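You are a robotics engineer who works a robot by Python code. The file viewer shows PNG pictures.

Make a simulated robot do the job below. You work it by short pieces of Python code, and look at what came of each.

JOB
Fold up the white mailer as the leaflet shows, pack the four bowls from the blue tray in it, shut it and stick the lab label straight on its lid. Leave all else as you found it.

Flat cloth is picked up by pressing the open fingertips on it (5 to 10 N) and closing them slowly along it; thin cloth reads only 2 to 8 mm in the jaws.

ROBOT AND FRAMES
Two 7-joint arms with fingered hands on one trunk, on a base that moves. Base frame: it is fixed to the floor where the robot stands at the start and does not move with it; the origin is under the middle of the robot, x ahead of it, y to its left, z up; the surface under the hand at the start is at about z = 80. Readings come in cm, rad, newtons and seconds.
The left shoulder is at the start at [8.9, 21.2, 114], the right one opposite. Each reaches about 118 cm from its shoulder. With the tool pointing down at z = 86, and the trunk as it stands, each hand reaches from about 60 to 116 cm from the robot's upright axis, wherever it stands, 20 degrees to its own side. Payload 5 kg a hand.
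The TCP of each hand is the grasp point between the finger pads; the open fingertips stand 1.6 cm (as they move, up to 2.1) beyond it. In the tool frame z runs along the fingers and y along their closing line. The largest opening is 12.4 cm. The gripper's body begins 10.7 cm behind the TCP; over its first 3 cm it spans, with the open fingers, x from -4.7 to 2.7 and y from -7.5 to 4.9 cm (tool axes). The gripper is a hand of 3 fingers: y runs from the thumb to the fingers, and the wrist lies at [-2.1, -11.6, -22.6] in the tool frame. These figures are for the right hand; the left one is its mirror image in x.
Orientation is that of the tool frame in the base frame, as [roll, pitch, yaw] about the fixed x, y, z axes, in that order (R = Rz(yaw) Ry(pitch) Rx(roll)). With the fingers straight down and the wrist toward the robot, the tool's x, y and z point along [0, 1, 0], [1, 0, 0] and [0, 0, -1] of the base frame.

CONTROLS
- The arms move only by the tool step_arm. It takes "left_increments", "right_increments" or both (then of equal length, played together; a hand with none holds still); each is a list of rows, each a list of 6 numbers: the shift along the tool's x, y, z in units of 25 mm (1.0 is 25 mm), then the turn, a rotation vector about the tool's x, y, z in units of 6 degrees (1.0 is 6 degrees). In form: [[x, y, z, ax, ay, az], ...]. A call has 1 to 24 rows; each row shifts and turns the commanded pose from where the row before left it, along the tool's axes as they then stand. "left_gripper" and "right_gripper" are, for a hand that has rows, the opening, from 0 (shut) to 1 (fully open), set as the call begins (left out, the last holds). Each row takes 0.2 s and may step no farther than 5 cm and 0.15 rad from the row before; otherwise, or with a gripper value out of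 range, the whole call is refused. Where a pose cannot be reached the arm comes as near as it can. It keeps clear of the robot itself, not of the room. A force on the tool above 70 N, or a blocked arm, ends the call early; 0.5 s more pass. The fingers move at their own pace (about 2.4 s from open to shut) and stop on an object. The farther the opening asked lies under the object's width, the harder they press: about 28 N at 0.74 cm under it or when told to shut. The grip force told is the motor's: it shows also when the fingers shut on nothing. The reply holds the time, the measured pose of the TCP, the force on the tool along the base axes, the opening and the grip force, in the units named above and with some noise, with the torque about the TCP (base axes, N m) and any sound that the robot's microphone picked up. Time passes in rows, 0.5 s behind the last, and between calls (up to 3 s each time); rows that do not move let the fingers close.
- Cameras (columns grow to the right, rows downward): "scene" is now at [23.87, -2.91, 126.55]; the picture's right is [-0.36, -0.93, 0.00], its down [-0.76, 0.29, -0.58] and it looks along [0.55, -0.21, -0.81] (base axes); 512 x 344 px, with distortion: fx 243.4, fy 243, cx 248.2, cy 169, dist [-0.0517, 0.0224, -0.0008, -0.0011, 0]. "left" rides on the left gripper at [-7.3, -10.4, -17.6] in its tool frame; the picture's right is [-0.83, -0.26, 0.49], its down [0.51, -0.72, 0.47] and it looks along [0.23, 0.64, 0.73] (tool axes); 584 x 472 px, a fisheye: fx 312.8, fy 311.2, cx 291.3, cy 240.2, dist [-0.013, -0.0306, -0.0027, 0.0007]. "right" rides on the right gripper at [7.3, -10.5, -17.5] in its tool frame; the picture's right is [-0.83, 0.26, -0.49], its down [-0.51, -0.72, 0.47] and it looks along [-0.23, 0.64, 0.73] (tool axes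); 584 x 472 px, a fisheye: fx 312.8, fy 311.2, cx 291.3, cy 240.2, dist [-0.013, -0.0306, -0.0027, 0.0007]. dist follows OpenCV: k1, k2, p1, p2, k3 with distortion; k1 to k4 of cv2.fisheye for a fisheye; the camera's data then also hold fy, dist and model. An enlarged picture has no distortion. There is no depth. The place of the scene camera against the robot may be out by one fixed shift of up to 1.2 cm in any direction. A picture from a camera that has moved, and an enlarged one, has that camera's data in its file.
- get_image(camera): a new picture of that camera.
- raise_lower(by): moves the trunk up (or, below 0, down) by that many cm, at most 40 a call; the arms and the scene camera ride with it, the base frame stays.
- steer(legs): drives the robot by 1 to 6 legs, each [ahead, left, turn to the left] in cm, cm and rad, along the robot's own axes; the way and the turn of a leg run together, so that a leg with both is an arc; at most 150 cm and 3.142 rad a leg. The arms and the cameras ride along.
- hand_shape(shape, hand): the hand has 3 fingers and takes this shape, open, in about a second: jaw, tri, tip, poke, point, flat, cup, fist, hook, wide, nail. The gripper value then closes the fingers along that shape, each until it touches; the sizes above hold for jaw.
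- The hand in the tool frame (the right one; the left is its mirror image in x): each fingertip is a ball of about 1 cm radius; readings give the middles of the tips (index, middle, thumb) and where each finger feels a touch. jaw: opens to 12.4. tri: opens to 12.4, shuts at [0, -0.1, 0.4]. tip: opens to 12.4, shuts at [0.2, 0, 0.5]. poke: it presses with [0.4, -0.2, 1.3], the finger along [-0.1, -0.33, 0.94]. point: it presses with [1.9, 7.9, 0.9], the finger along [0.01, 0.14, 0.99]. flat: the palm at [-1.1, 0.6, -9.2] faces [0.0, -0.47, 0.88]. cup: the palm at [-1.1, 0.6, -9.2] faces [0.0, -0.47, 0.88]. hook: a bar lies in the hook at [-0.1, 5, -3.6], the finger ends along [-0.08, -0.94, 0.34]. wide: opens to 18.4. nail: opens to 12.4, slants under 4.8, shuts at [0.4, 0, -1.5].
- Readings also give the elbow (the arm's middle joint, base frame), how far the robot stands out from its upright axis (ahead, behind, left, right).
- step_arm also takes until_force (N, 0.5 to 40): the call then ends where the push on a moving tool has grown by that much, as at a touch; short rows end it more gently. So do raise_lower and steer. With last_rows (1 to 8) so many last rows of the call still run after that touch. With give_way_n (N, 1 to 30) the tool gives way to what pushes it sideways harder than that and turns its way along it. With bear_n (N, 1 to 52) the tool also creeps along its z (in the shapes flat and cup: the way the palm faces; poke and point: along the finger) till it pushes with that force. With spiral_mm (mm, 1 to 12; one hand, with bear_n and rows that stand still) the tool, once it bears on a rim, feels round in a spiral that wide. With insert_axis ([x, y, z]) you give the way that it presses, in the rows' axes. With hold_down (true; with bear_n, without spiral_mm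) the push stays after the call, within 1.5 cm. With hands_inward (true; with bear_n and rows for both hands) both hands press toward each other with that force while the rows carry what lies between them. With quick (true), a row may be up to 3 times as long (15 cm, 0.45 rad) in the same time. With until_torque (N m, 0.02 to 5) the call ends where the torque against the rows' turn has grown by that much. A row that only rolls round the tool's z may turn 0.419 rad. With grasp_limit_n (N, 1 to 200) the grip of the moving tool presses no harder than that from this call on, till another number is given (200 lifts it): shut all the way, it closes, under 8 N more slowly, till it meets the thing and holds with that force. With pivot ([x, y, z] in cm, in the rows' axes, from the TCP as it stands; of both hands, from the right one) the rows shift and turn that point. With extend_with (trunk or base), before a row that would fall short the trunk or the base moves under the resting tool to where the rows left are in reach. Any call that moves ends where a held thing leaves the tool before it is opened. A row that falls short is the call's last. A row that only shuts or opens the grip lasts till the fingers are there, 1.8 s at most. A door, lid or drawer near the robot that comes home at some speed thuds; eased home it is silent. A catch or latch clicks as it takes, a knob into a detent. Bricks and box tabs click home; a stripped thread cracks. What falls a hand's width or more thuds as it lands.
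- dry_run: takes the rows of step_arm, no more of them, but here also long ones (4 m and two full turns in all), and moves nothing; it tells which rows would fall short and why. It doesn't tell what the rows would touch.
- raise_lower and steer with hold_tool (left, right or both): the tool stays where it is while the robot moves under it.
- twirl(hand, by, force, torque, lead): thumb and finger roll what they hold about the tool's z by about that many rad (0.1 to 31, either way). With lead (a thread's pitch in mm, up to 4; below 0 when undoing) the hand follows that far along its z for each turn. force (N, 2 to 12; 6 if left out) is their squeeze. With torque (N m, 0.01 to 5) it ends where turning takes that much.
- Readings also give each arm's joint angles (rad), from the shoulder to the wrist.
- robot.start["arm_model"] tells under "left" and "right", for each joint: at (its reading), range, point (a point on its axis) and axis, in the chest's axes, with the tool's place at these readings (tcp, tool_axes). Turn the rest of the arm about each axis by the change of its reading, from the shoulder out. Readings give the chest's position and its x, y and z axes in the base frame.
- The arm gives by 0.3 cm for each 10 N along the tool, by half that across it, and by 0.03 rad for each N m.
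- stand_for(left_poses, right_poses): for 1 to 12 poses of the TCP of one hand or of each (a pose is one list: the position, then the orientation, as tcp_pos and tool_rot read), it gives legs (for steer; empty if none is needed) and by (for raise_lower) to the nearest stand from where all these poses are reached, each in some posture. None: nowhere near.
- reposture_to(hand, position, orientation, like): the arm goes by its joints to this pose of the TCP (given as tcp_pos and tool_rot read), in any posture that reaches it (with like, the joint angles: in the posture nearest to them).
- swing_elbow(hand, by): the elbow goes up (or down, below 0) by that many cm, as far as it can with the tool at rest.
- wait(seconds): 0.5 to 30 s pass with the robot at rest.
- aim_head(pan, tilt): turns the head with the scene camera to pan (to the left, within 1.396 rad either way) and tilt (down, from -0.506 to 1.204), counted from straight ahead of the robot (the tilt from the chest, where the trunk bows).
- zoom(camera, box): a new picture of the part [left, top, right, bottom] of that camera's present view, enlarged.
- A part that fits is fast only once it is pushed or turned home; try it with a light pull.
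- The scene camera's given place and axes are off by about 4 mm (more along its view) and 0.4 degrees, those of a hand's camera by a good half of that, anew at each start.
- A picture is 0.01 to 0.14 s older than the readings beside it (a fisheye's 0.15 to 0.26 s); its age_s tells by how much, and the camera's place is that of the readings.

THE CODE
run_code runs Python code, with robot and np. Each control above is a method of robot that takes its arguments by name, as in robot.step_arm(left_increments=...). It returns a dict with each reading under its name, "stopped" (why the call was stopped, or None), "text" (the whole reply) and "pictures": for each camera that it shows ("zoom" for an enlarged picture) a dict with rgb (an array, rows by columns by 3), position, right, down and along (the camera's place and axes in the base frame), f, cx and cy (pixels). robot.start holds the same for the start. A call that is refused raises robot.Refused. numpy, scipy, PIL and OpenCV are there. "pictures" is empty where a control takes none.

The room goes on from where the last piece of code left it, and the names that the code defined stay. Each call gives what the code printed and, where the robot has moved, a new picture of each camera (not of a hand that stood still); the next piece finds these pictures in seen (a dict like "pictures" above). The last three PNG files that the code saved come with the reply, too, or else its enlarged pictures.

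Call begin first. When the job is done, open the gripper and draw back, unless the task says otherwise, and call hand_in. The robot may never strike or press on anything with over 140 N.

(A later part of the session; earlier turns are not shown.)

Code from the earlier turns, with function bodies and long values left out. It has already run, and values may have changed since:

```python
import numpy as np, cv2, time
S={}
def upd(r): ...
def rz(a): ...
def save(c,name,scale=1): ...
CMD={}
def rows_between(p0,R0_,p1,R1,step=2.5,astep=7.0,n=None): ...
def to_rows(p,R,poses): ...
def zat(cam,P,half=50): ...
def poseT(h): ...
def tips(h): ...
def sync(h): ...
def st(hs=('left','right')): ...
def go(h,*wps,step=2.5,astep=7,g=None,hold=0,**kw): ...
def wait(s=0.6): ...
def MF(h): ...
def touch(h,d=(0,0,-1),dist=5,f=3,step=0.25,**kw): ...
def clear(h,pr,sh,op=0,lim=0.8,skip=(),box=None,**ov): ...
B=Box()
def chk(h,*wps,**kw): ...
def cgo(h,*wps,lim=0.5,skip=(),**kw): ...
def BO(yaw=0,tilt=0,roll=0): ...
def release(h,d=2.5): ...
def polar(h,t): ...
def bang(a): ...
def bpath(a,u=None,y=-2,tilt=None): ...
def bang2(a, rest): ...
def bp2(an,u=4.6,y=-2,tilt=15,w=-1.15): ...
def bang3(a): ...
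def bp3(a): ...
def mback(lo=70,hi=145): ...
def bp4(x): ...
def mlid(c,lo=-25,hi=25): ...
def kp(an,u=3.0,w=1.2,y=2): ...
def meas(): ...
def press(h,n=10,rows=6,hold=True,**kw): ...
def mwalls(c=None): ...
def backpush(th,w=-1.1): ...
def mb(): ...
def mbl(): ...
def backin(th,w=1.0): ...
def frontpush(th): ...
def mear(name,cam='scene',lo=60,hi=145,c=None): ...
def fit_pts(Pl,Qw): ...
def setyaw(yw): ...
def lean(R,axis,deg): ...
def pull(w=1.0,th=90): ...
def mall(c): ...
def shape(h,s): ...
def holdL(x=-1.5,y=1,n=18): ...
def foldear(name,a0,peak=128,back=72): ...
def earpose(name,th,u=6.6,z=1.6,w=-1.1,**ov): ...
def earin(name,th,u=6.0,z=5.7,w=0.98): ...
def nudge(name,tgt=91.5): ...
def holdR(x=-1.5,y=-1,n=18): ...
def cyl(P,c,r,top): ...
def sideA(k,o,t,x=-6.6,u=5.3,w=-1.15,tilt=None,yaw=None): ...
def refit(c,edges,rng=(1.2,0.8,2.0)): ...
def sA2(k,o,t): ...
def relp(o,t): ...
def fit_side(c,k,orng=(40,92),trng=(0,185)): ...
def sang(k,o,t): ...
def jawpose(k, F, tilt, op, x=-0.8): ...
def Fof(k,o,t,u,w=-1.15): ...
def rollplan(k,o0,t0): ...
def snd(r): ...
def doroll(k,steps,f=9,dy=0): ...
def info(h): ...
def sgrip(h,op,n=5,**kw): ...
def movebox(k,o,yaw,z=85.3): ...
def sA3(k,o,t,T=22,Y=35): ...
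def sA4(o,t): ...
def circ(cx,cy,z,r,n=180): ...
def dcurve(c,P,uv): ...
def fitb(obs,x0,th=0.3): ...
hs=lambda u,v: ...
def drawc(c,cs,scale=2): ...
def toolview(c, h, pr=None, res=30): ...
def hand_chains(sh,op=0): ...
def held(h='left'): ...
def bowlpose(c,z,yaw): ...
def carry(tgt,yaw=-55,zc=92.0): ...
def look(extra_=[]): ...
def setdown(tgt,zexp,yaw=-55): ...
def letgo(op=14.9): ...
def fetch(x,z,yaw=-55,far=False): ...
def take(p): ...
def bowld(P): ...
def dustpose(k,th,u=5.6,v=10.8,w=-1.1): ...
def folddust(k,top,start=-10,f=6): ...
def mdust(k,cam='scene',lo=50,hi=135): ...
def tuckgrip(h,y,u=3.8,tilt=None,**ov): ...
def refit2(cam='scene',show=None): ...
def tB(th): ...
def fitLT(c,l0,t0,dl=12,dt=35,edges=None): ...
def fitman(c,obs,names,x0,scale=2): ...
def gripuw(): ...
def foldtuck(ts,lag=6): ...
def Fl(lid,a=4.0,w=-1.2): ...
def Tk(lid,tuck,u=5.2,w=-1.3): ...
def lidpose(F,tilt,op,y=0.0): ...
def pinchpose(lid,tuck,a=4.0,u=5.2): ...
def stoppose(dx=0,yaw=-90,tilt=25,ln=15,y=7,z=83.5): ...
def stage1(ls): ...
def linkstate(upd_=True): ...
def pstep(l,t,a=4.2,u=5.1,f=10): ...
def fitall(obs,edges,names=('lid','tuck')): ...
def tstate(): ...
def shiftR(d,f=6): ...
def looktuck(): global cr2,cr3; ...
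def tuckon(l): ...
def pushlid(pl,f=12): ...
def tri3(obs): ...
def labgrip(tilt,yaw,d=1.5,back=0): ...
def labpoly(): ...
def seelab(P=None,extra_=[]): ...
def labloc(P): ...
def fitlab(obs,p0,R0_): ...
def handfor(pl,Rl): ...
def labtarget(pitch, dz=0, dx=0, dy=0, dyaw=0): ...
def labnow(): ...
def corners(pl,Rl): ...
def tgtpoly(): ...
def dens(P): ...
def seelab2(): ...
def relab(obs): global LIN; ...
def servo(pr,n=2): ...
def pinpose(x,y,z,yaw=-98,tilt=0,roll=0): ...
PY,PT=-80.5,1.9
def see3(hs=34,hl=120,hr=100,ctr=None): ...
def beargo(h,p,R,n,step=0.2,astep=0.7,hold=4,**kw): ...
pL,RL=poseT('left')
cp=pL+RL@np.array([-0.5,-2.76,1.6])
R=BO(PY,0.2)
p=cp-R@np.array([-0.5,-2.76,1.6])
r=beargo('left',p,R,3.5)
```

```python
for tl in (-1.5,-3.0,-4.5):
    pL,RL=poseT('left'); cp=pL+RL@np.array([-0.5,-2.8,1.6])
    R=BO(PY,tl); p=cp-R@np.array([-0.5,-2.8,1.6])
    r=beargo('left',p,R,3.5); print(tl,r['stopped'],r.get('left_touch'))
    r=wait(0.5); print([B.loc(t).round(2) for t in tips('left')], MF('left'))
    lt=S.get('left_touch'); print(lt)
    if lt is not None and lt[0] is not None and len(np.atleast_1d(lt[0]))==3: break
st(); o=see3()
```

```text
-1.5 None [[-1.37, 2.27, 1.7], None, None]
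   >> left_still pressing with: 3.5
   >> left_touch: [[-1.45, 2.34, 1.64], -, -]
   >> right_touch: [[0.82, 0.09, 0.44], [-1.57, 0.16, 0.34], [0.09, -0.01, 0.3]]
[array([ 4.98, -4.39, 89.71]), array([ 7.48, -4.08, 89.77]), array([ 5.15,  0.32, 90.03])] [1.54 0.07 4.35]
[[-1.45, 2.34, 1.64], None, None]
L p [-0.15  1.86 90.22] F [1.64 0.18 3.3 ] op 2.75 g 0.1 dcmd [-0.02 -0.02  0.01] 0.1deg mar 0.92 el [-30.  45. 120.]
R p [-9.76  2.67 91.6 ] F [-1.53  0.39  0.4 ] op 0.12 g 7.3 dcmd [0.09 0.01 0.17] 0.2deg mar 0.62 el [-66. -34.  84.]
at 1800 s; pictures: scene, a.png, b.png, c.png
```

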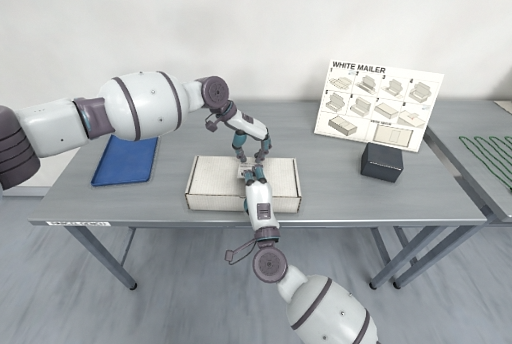

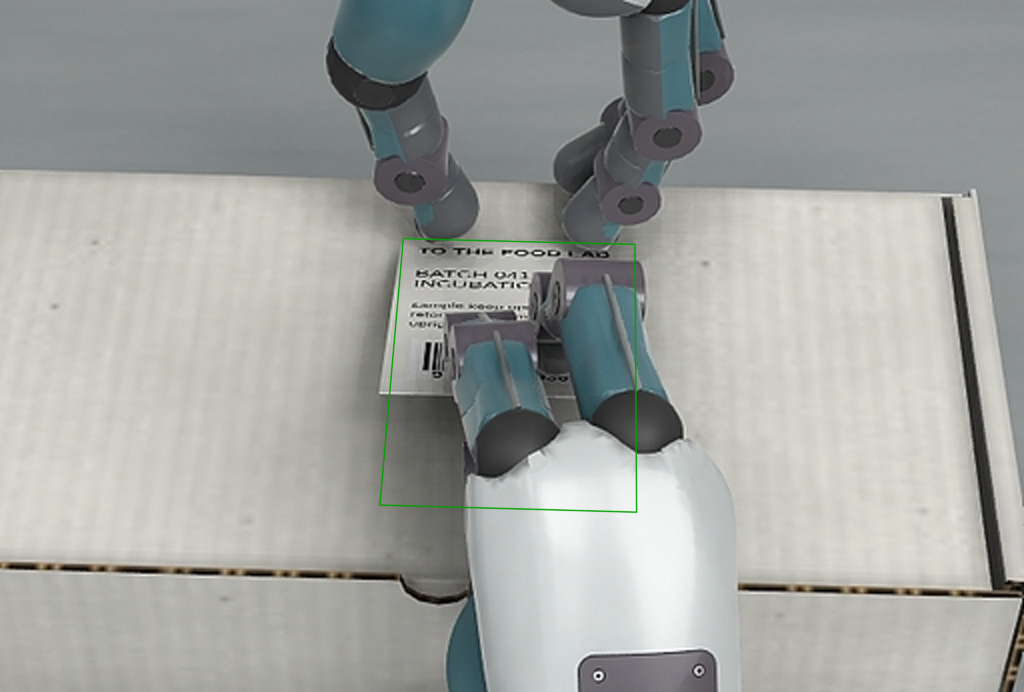

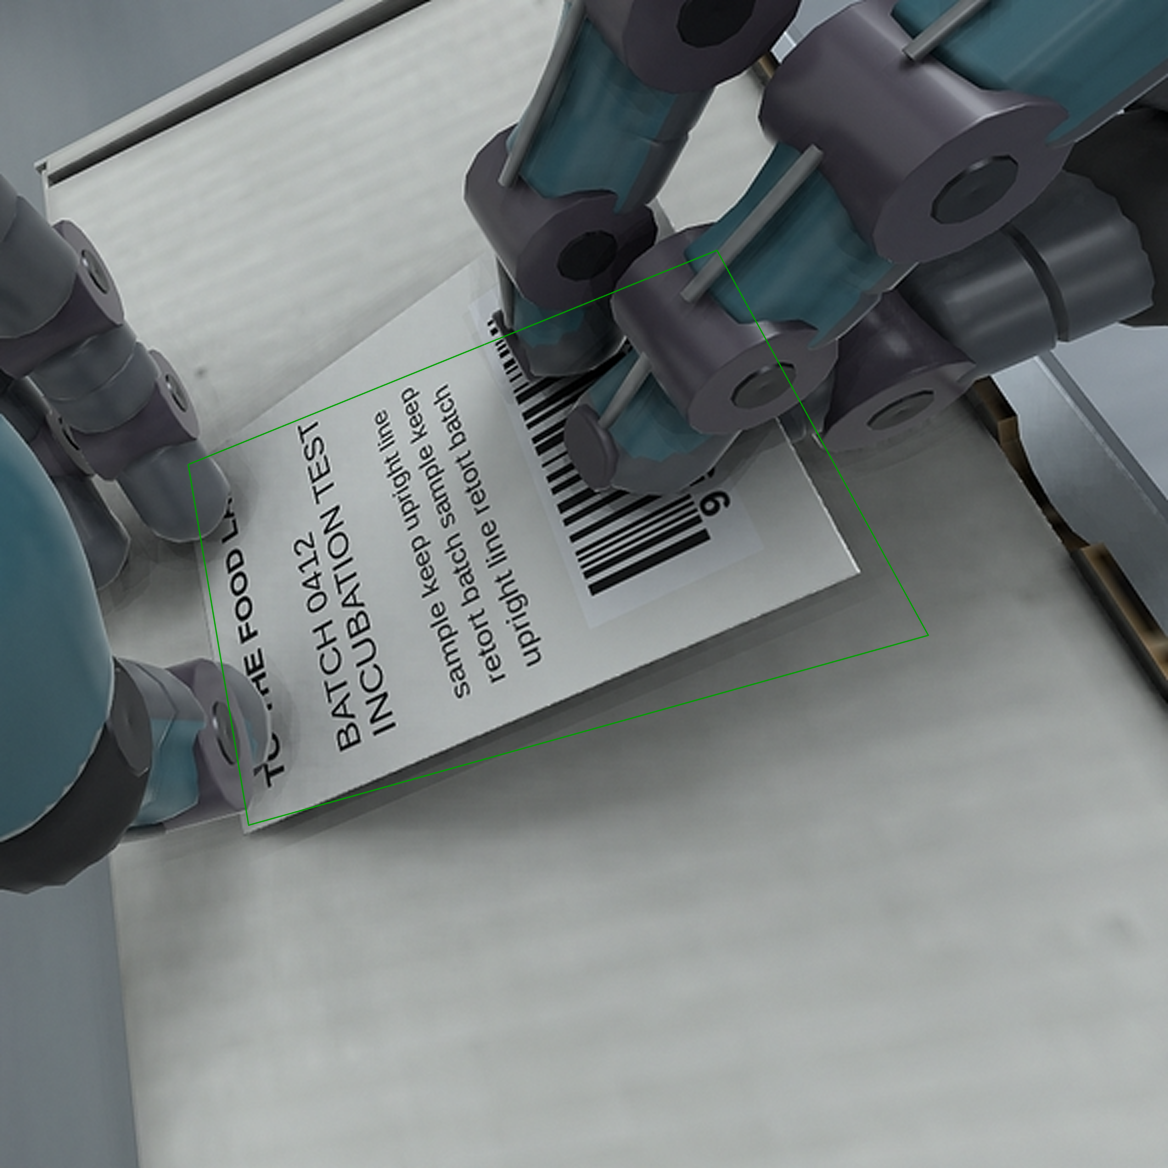

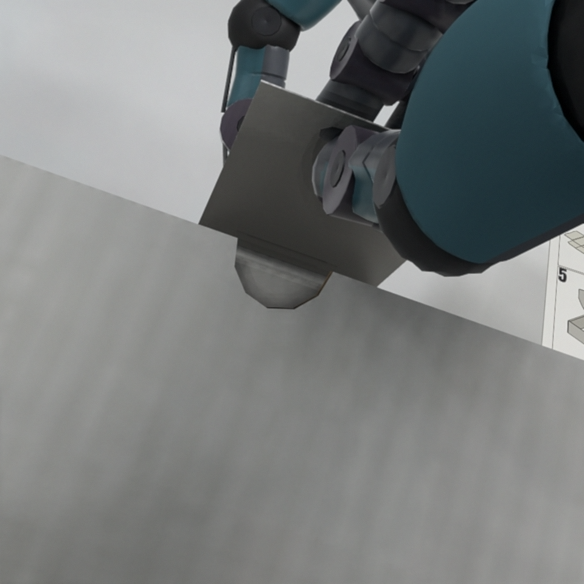

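```python
release('left',2.5)
r=cgo('left',pinpose(6,-2.0,96,PY,0),pinpose(8,16,101,PY,15),step=2,quiet=True); snd(r)
shape('left','flat'); shape('left','point'); st()
pL,RL=poseT('left'); print(((tips('left')-pL)@RL).round(2))
TP=((tips('left')-pL)@RL)[0]
def ptpose(x,y,z,yaw=-85,tilt=25,roll=0):
    R=BO(yaw,tilt,roll); return (B.L([x,y,z])-R@TP,R)
for tl in (20,25,30):
    print(tl, clear('left',ptpose(5.0,-2.03,89.5,-85,tl),'point',lim=3.0))
print(chk('left',ptpose(6,4,98),ptpose(5.1,-2.03,95),ptpose(5.1,-2.03,91)))
o=see3(hr=0)
```

```text
>> right_touch: [[0.77, 0.1, 0.35], [-1.54, 0.14, 0.51], [0.13, 0.08, 0.3]]
   >> right_touch: [[0.8, 0.09, 0.38], [-1.61, 0.13, 0.42], [0.06, 0.09, 0.31]]
L p [  3.45  20.05 101.49] F [-0.26 -0.74  0.  ] op 11.89 g 0.0 dcmd [ 0.05 -0.11 -0.14] 0.3deg mar 0.69 el [-37.  55. 121.]
R p [-9.55  2.55 91.62] F [ 0.16 -0.15  0.7 ] op 0.12 g 7.5 dcmd [-0.12  0.14  0.15] 0.2deg mar 0.62 el [-65. -33.  84.]
[[-1.83  7.83 -0.13]
 [ 1.32 -0.77 -7.05]
 [-2.35  3.74 -3.35]]
20 ['index[16/16]-back 2.8', 'index[16/16]-lid 0.5', 'middle[14/18]-back 1.6', 'middle[14/18]-lid 1.4', 'thumb[17/17]-lid 2.2']
25 ['index[16/16]-back 2.8', 'index[16/16]-lid 0.5', 'middle[14/18]-back 0.9', 'middle[14/18]-lid 0.6', 'thumb[13/17]-lid 1.6']
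30 ['index[16/16]-back 2.8', 'index[16/16]-lid 0.6', 'middle[14/18]-back 0.3', 'middle[14/18]-lid -0.2', 'thumb[13/17]-lid 1.0']
left n 9 minmargin 0.56 q [ 1.45  0.64 -1.27  1.23  2.27 -0.97 -1.4 ] {}
(array([ 1.45,  0.64, -1.27,  1.23,  2.27, -0.97, -1.4 ]), {})
at 1806 s; pictures: scene, left, a.png, b.png
```

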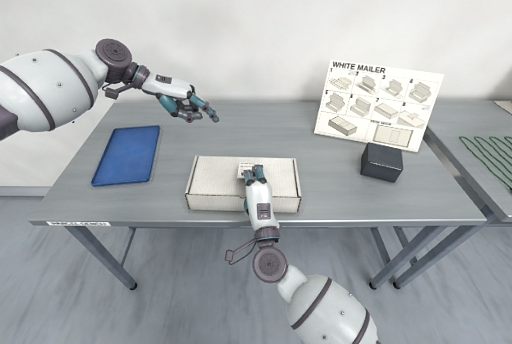

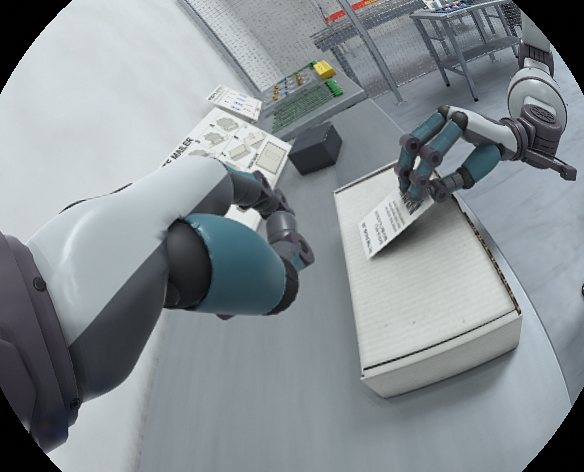

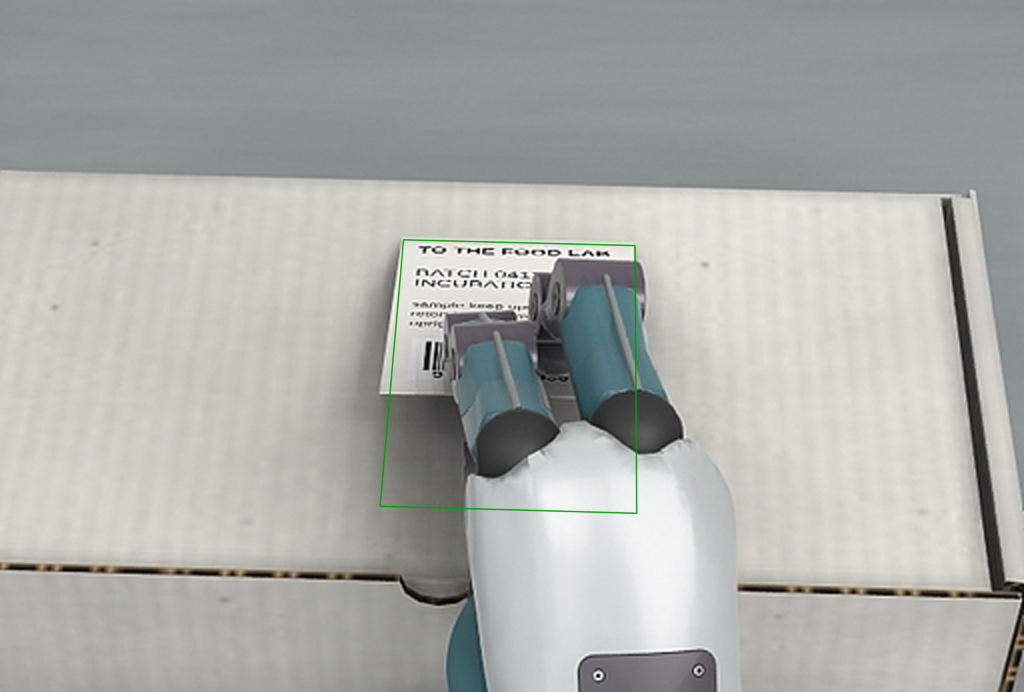

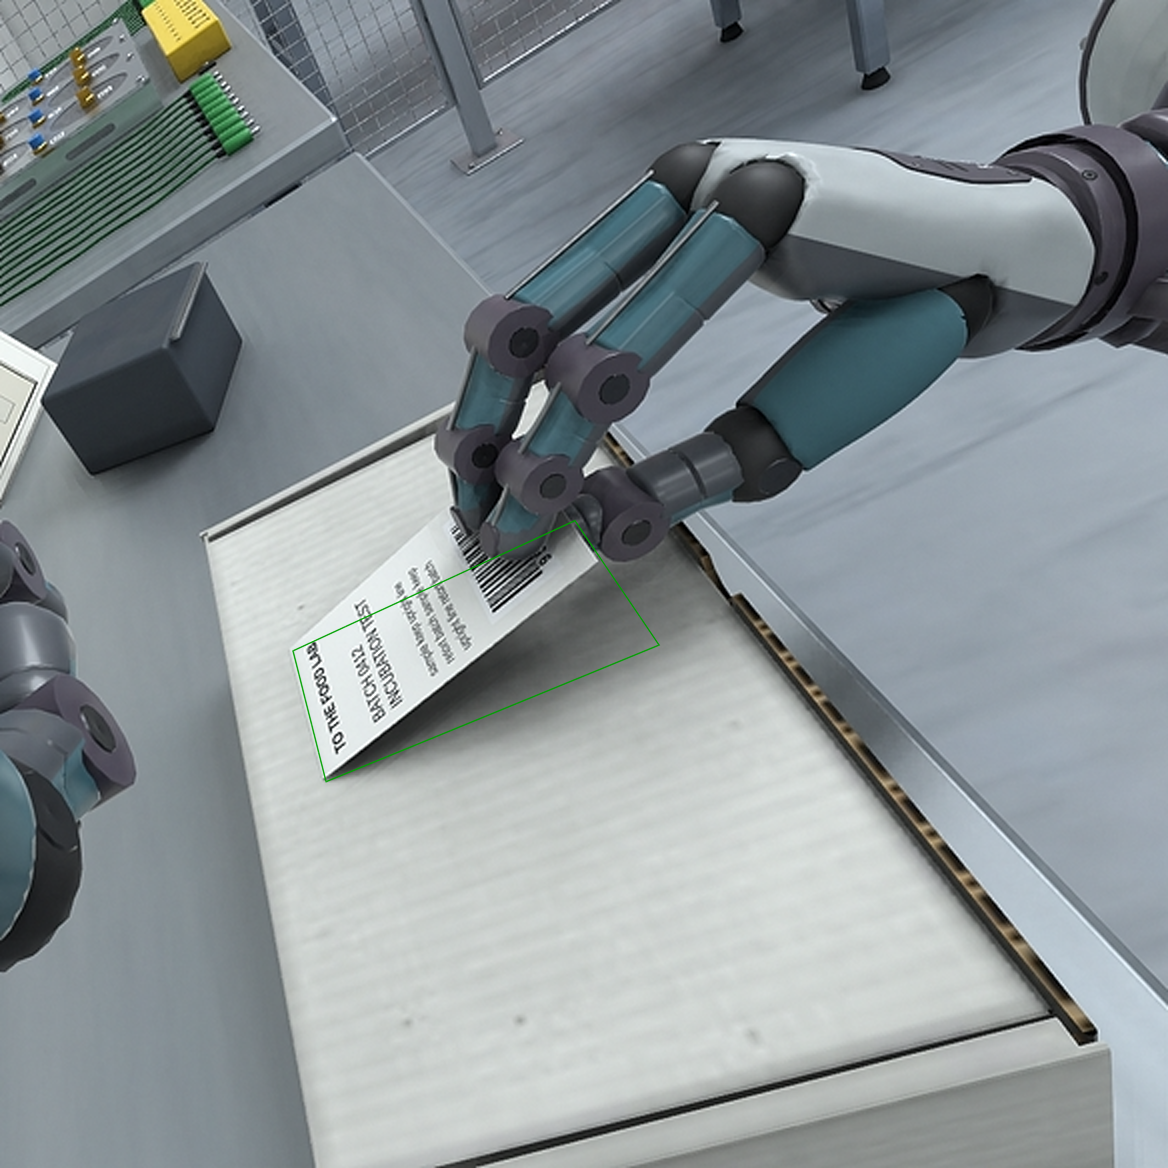

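```python
QY,QT=-80,20
print(clear('left',ptpose(5.0,-2.03,89.1,QY,QT),'point',lim=3.0))
r=cgo('left',ptpose(6,4,98,QY,QT),ptpose(5.0,-2.03,95,QY,QT),ptpose(5.0,-2.03,91,QY,QT),step=1.5,hold=3,quiet=True); snd(r)
print(B.loc(tips('left')[0]).round(2))
e=B.L([5.0,-2.03,91])-tips('left')[0]; e[2]=0
p,R=ptpose(5.0,-2.03,90.0,QY,QT)
r=go('left',(p+e,R),step=0.3,hold=3,quiet=True); snd(r); print(B.loc(tips('left')[0]).round(2), MF('left'))
r=touch('left',dist=0.7,f=2.2,step=0.08,quiet=True); snd(r); print(r['stopped'])
wait(0.5); st(); print([B.loc(t).round(2) for t in tips('left')], MF('left'), MF('right'))
o=see3()
```

```text
['index[16/16]-back 2.7', 'index[16/16]-lid 0.1', 'middle[13/18]-back 1.7', 'middle[14/18]-lid 1.0', 'thumb[17/17]-lid 1.8']
[ 4.93 -1.94 91.09]
[ 5.04 -1.97 89.98] [ 0.05 -0.    0.04]
None
   >> left_touch: [[-2.19, 7.42, 0.73], -, -]
   >> right_touch: [[0.81, 0.09, 0.41], [-1.64, 0.19, 0.44], [0.13, 0.04, 0.28]]
L p [ 0.09  9.41 86.62] F [0.89 1.61 2.8 ] op 0.0 g 0.1 dcmd [ 0.16 -0.08 -0.12] 0.4deg mar 0.71 el [-37.  51. 112.]
R p [-9.56  2.55 91.61] F [-0.1  -0.89 -1.  ] op 0.12 g 7.6 dcmd [-0.11  0.14  0.16] 0.2deg mar 0.62 el [-65. -33.  85.]
[array([ 4.88, -2.07, 89.24]), array([ 6.2 ,  8.8 , 92.98]), array([ 3.57,  2.72, 91.06])] [0.7  0.45 1.6 ] [-0.6   0.23 -0.5 ]
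at 1814 s; pictures: scene, left, a.png, b.png, c.png
```

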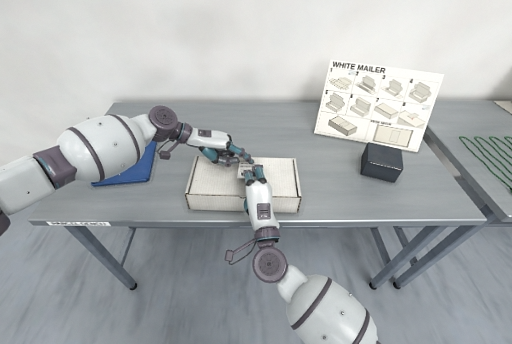

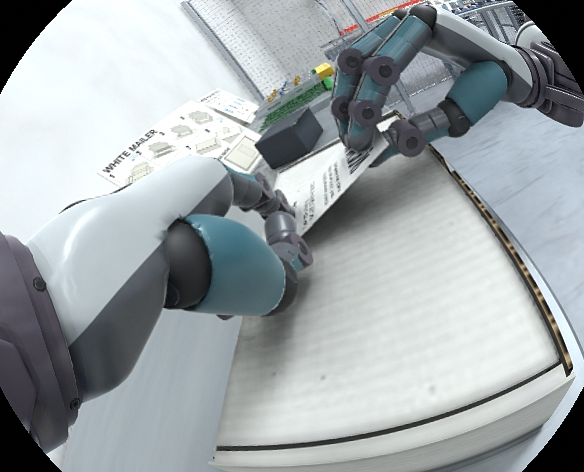

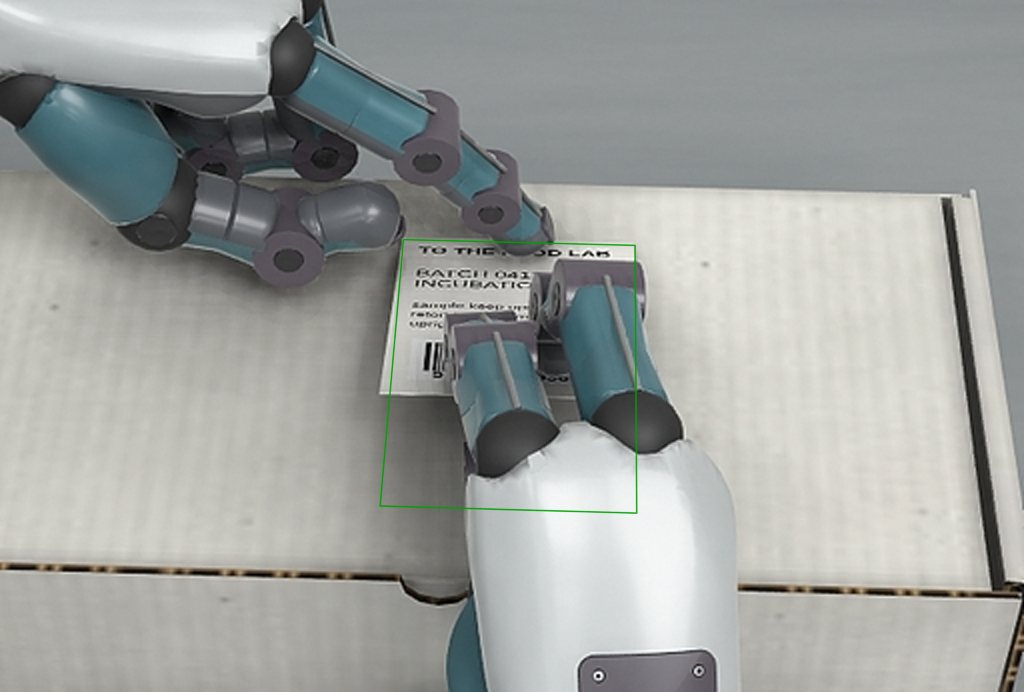

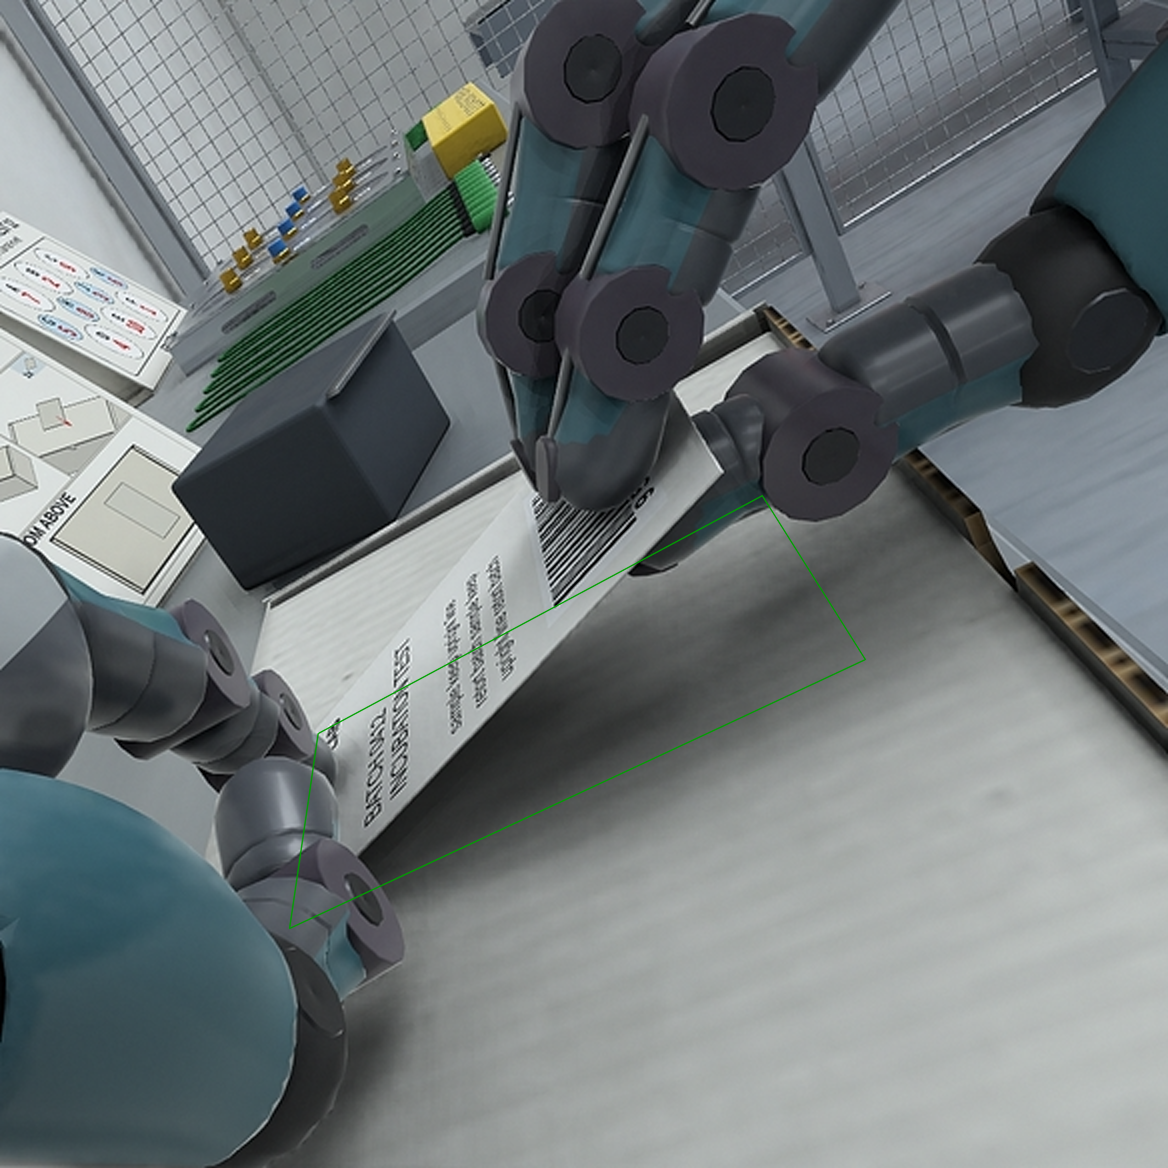

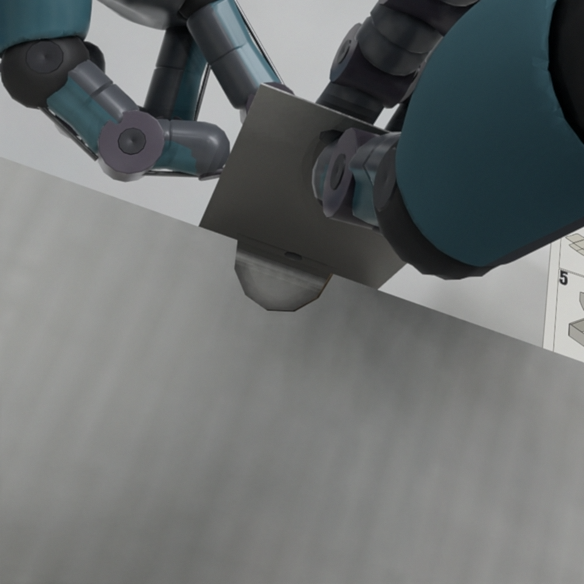

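```python
pL,RL=poseT('left'); ax=(RL.T@np.array([0,0,-1.0])).round(4).tolist()
try:
    r=press('left',3,rows=8,insert_axis=ax); print('with axis',r['stopped'])
except robot.Refused as e:
    print('refused',e)
    r=go('left',(CMD['left'][0]+[0,0,-0.15],None),step=0.05,hold=3,quiet=True)
wait(1.0); st(); print([B.loc(t).round(2) for t in tips('left')], MF('left'), MF('right'))
print([B.loc(t).round(2) for t in tips('right')])
pR,RR=poseT('right')
for op,dz in ((0.6,0.15),(1.2,0.3)):
    print(op, clear('right',(pR+[0,0,dz],RR),'jaw',op,lim=1.5))
```

```text
>> left_still pressing with: 3
   >> left_touch: [[-2.21, 7.5, 0.59], -, -]
   >> right_touch: [[0.8, 0.08, 0.42], [-1.64, 0.16, 0.41], [0.03, -0.01, 0.33]]
with axis None
   >> left_still pressing with: 3
   >> left_touch: [[-2.25, 7.53, 0.61], -, -]
   >> right_touch: [[0.79, 0.0, 0.36], [-1.56, 0.09, 0.41], [0.02, 0.03, 0.21]]
L p [ 0.09  9.4  86.42] F [ 0.76 -0.89  3.3 ] op 11.9 g 0.0 dcmd [-0.    0.01  0.02] 0.1deg mar 0.71 el [-37.  51. 112.]
R p [-9.62  2.63 91.67] F [-0.84 -0.31  0.3 ] op 0.03 g 8.5 dcmd [-0.05  0.06  0.1 ] 0.2deg mar 0.62 el [-65. -33.  85.]
[array([ 4.99, -2.09, 89.22]), array([ 6.21,  8.81, 92.76]), array([ 3.58,  2.73, 90.87])] [0.55 0.5  2.96] [-0.22 -0.08 -0.07]
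[array([-3.47, -0.84, 92.38]), array([-3.06, -3.23, 92.27]), array([-3.95, -1.59, 90.84])]
0.6 ['thumb[11/18]-front 0.6', 'thumb[12/18]-lid 1.1', 'thumb[12/18]-tuck 1.1']
1.2 ['thumb[11/18]-front 0.5', 'thumb[12/18]-lid 0.9', 'thumb[12/18]-tuck 0.9']
at 1817 s; pictures: scene, left
```

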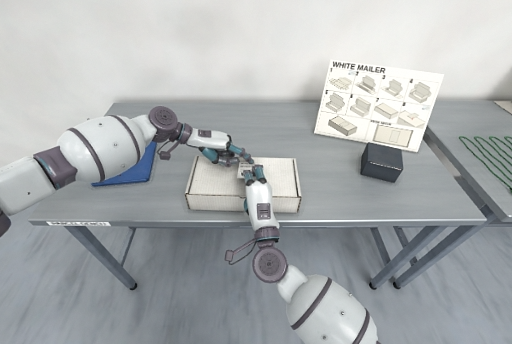

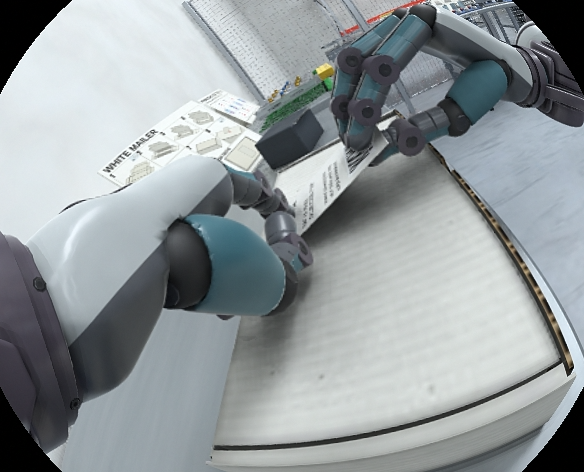

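```python
p0,R0=CMD['right']
r=go('right',(p0+[0,0,0.3],R0),step=0.15,g=1.2/12.4,hold=5,quiet=True); snd(r); print(r['stopped'])
S['_gright']=1.2
wait(0.5); st(); print([B.loc(t).round(2) for t in tips('left')], MF('left'), MF('right'))
print([B.loc(t).round(2) for t in tips('right')])
o=see3()
```

```text
None
   >> left_still pressing with: 3
   >> left_touch: [[-2.14, 7.44, 0.6], -, -]
   >> right_touch: [-, -, [0.03, -0.34, 0.24]]
L p [ 0.1   9.38 86.46] F [ 0.76 -0.89  2.7 ] op 11.91 g 0.1 dcmd [-0.01  0.03 -0.02] 0.1deg mar 0.71 el [-37.  51. 112.]
R p [-9.6   2.61 91.94] F [ 0.51 -0.24 -0.8 ] op 1.09 g 0.0 dcmd [-0.07  0.08  0.13] 0.2deg mar 0.61 el [-65. -33.  85.]
[array([ 4.9 , -1.99, 89.19]), array([ 6.22,  8.8 , 92.8 ]), array([ 3.59,  2.71, 90.91])] [ 0.57 -0.53  3.38] [-0.53  0.26 -0.32]
[array([-3.28, -1.  , 93.22]), array([-2.87, -3.27, 93.15]), array([-4.08, -1.64, 90.55])]
at 1819 s; pictures: scene, right, a.png, b.png, c.png
```

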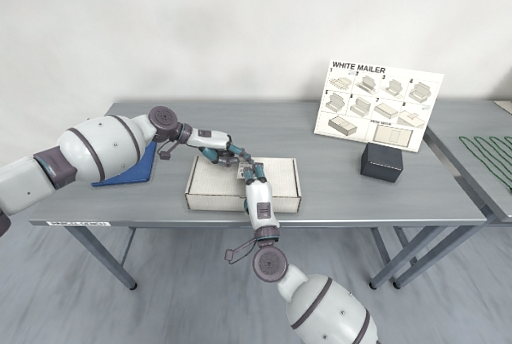

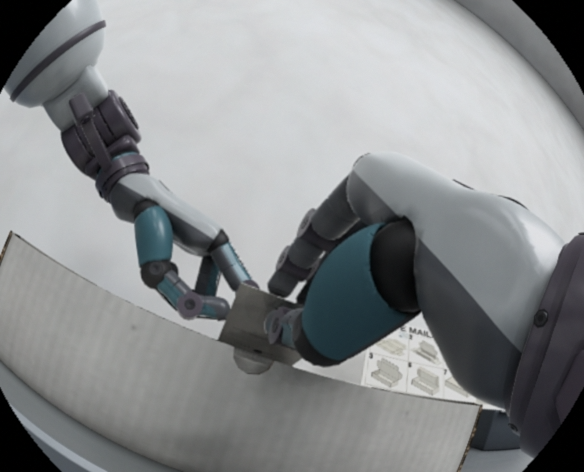

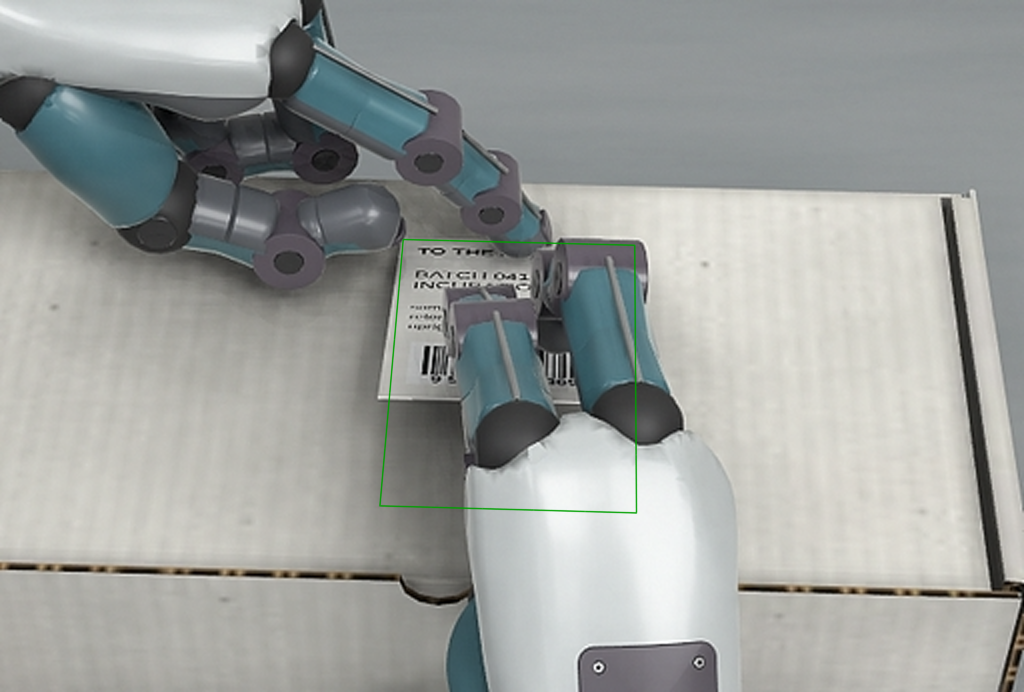

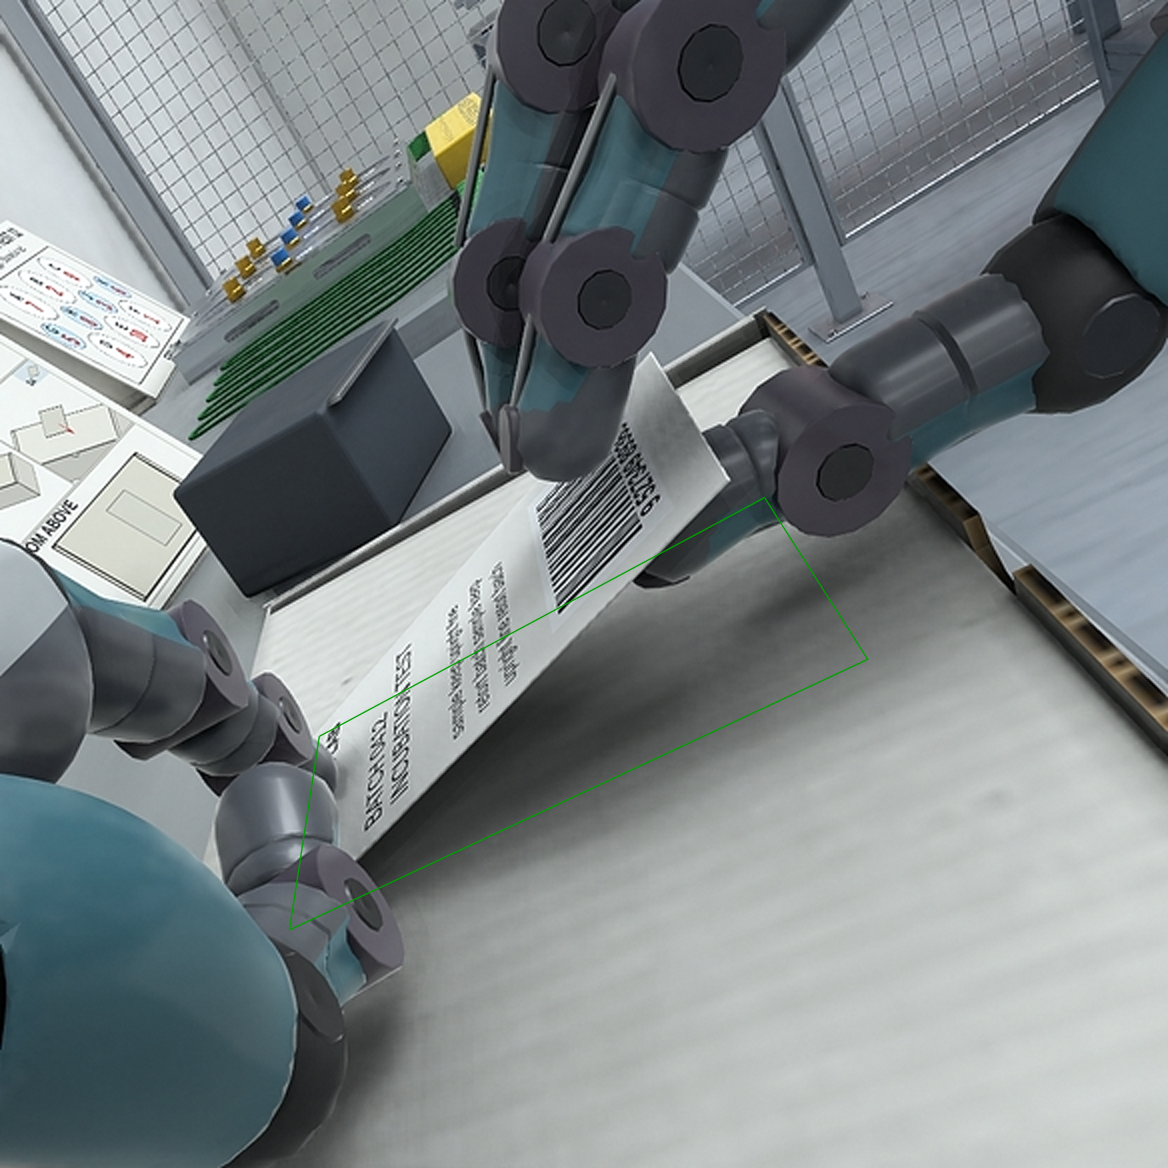

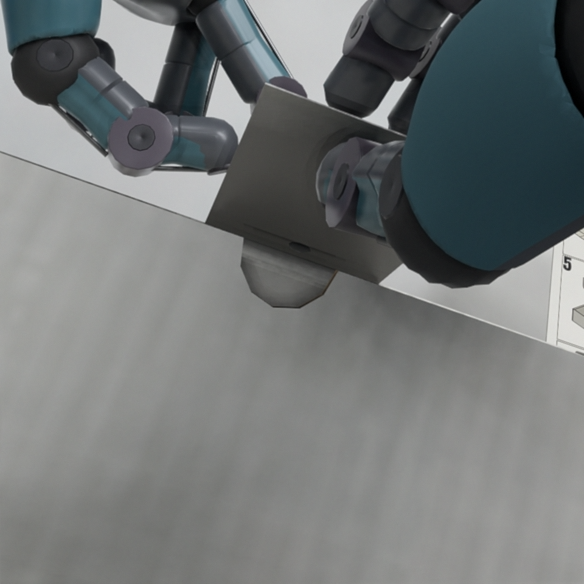

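```python
p0,R0=CMD['right']; ex=rz(B.yaw)@np.array([1.0,0,0])
for d in (1,2,3,4,5): print(d, clear('right',(p0-ex*d+[0,0,0.03*d],R0),'jaw',1.2,lim=1.2))
r=go('right',(p0-ex*1.8+[0,0,0.05],R0),step=0.15,hold=2,quiet=True); snd(r); print(r['stopped'])
wait(0.5); st(); print(MF('left'), MF('right'))
o=see3(hr=0)
```

```text
1 ['thumb[13/18]-front 0.8', 'thumb[13/18]-lid 1.2', 'thumb[13/18]-tuck 1.2']
2 ['thumb[14/18]-front 0.9']
3 ['thumb[16/18]-front 1.1']
4 []
5 []
None
   >> left_still pressing with: 3
   >> left_touch: [[-2.15, 7.45, 0.73], -, -]
L p [ 0.08  9.41 86.45] F [ 0.8  -0.13  2.7 ] op 11.91 g 0.2 dcmd [ 0.01  0.   -0.01] 0.0deg mar 0.71 el [-37.  51. 112.]
R p [-11.41   2.49  91.95] F [-0.05 -0.44 -0.4 ] op 1.09 g 0.0 dcmd [-0.06  0.28  0.17] 0.2deg mar 0.58 el [-67. -33.  84.]
[ 0.16 -0.69  2.59] [-0.11 -0.01 -0.37]
at 1823 s; pictures: scene, right, a.png, b.png
```

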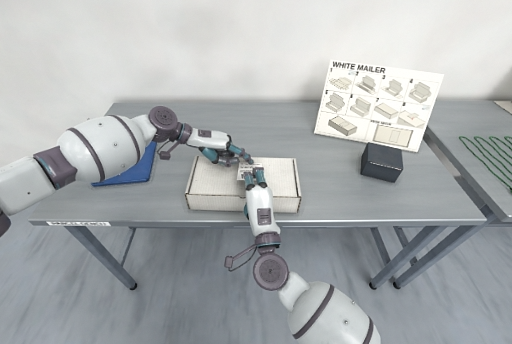

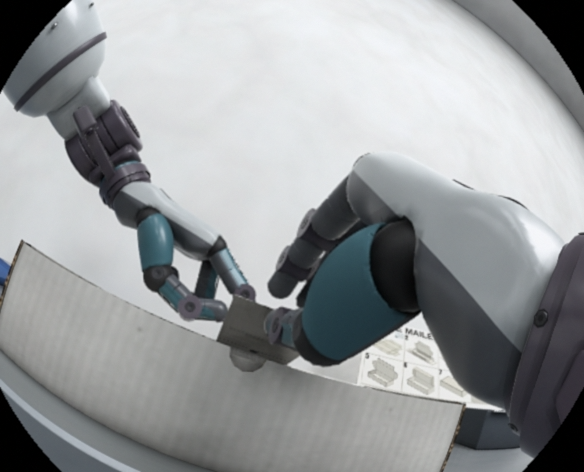

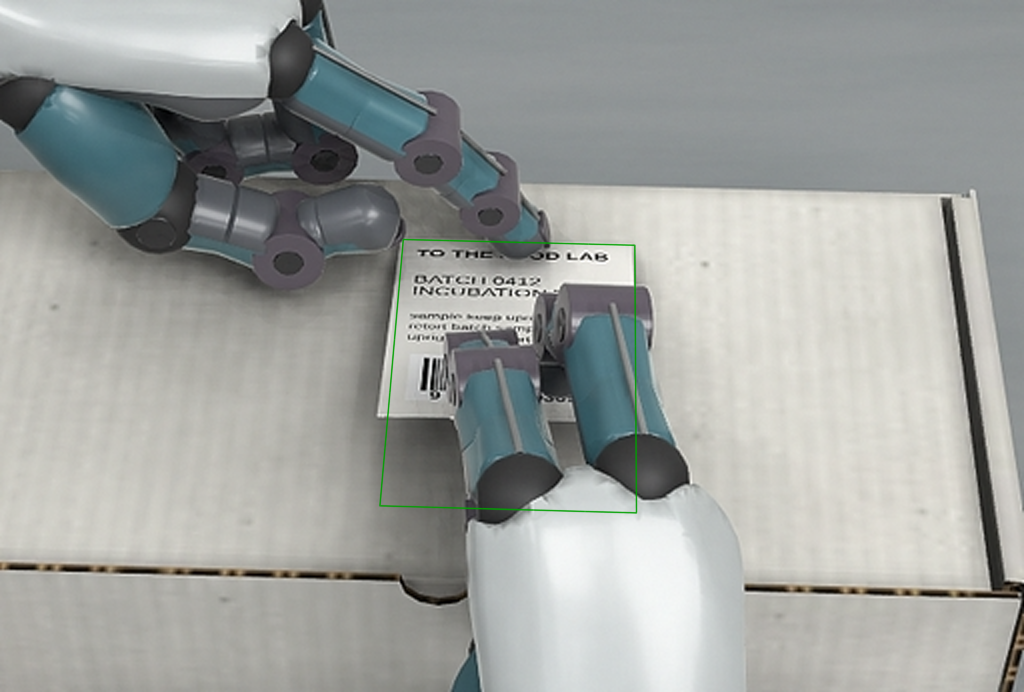

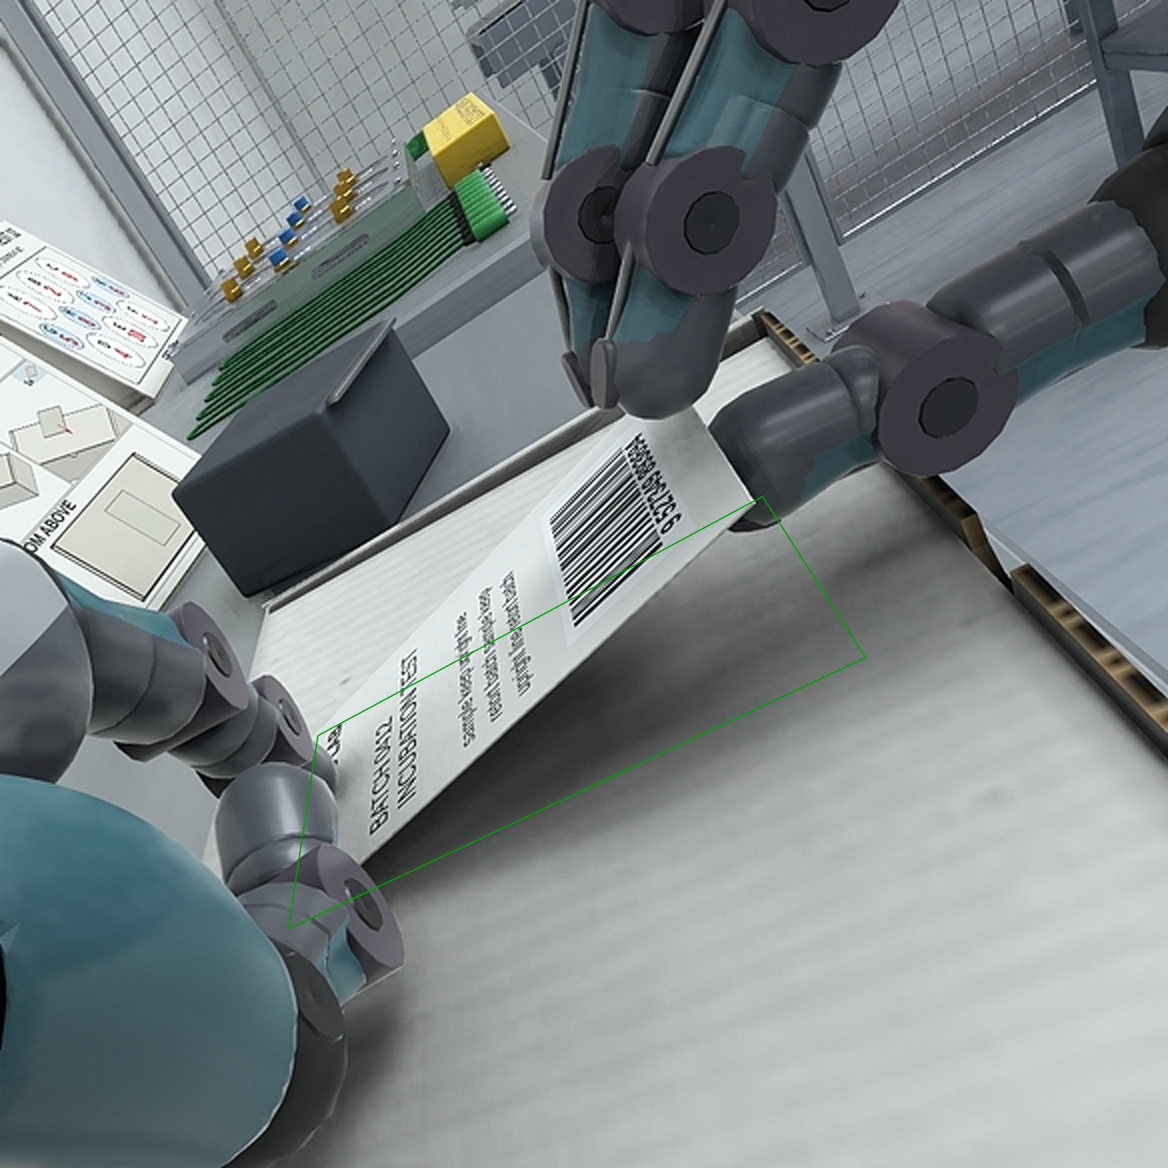

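```python
r=go('right',(p0-ex*4.0+[0,-0.1,-0.05],R0),step=0.12,hold=2,quiet=True); snd(r); print(r['stopped'])
wait(1.0); st(); print(MF('left'), MF('right'), B.loc(tips('left')[0]).round(2))
o=see3(hr=0)
```

```text
None
   >> left_still pressing with: 3
   >> left_touch: [[-1.77, 7.57, 0.71], -, -]
L p [ 0.11  9.3  86.1 ] F [-1.19  0.62  4.4 ] op 0.01 g 0.2 dcmd [-0.02  0.11  0.34] 0.1deg mar 0.71 el [-37.  51. 111.]
R p [-13.69   2.44  91.8 ] F [-0.49 -0.4   0.  ] op 1.1 g 0.0 dcmd [0.02 0.32 0.22] 0.2deg mar 0.54 el [-69. -35.  85.]
[0.15 0.05 3.89] [-0.29 -0.03 -0.14] [ 4.96 -2.17 88.84]
at 1828 s; pictures: scene, right, left, a.png, b.png
```

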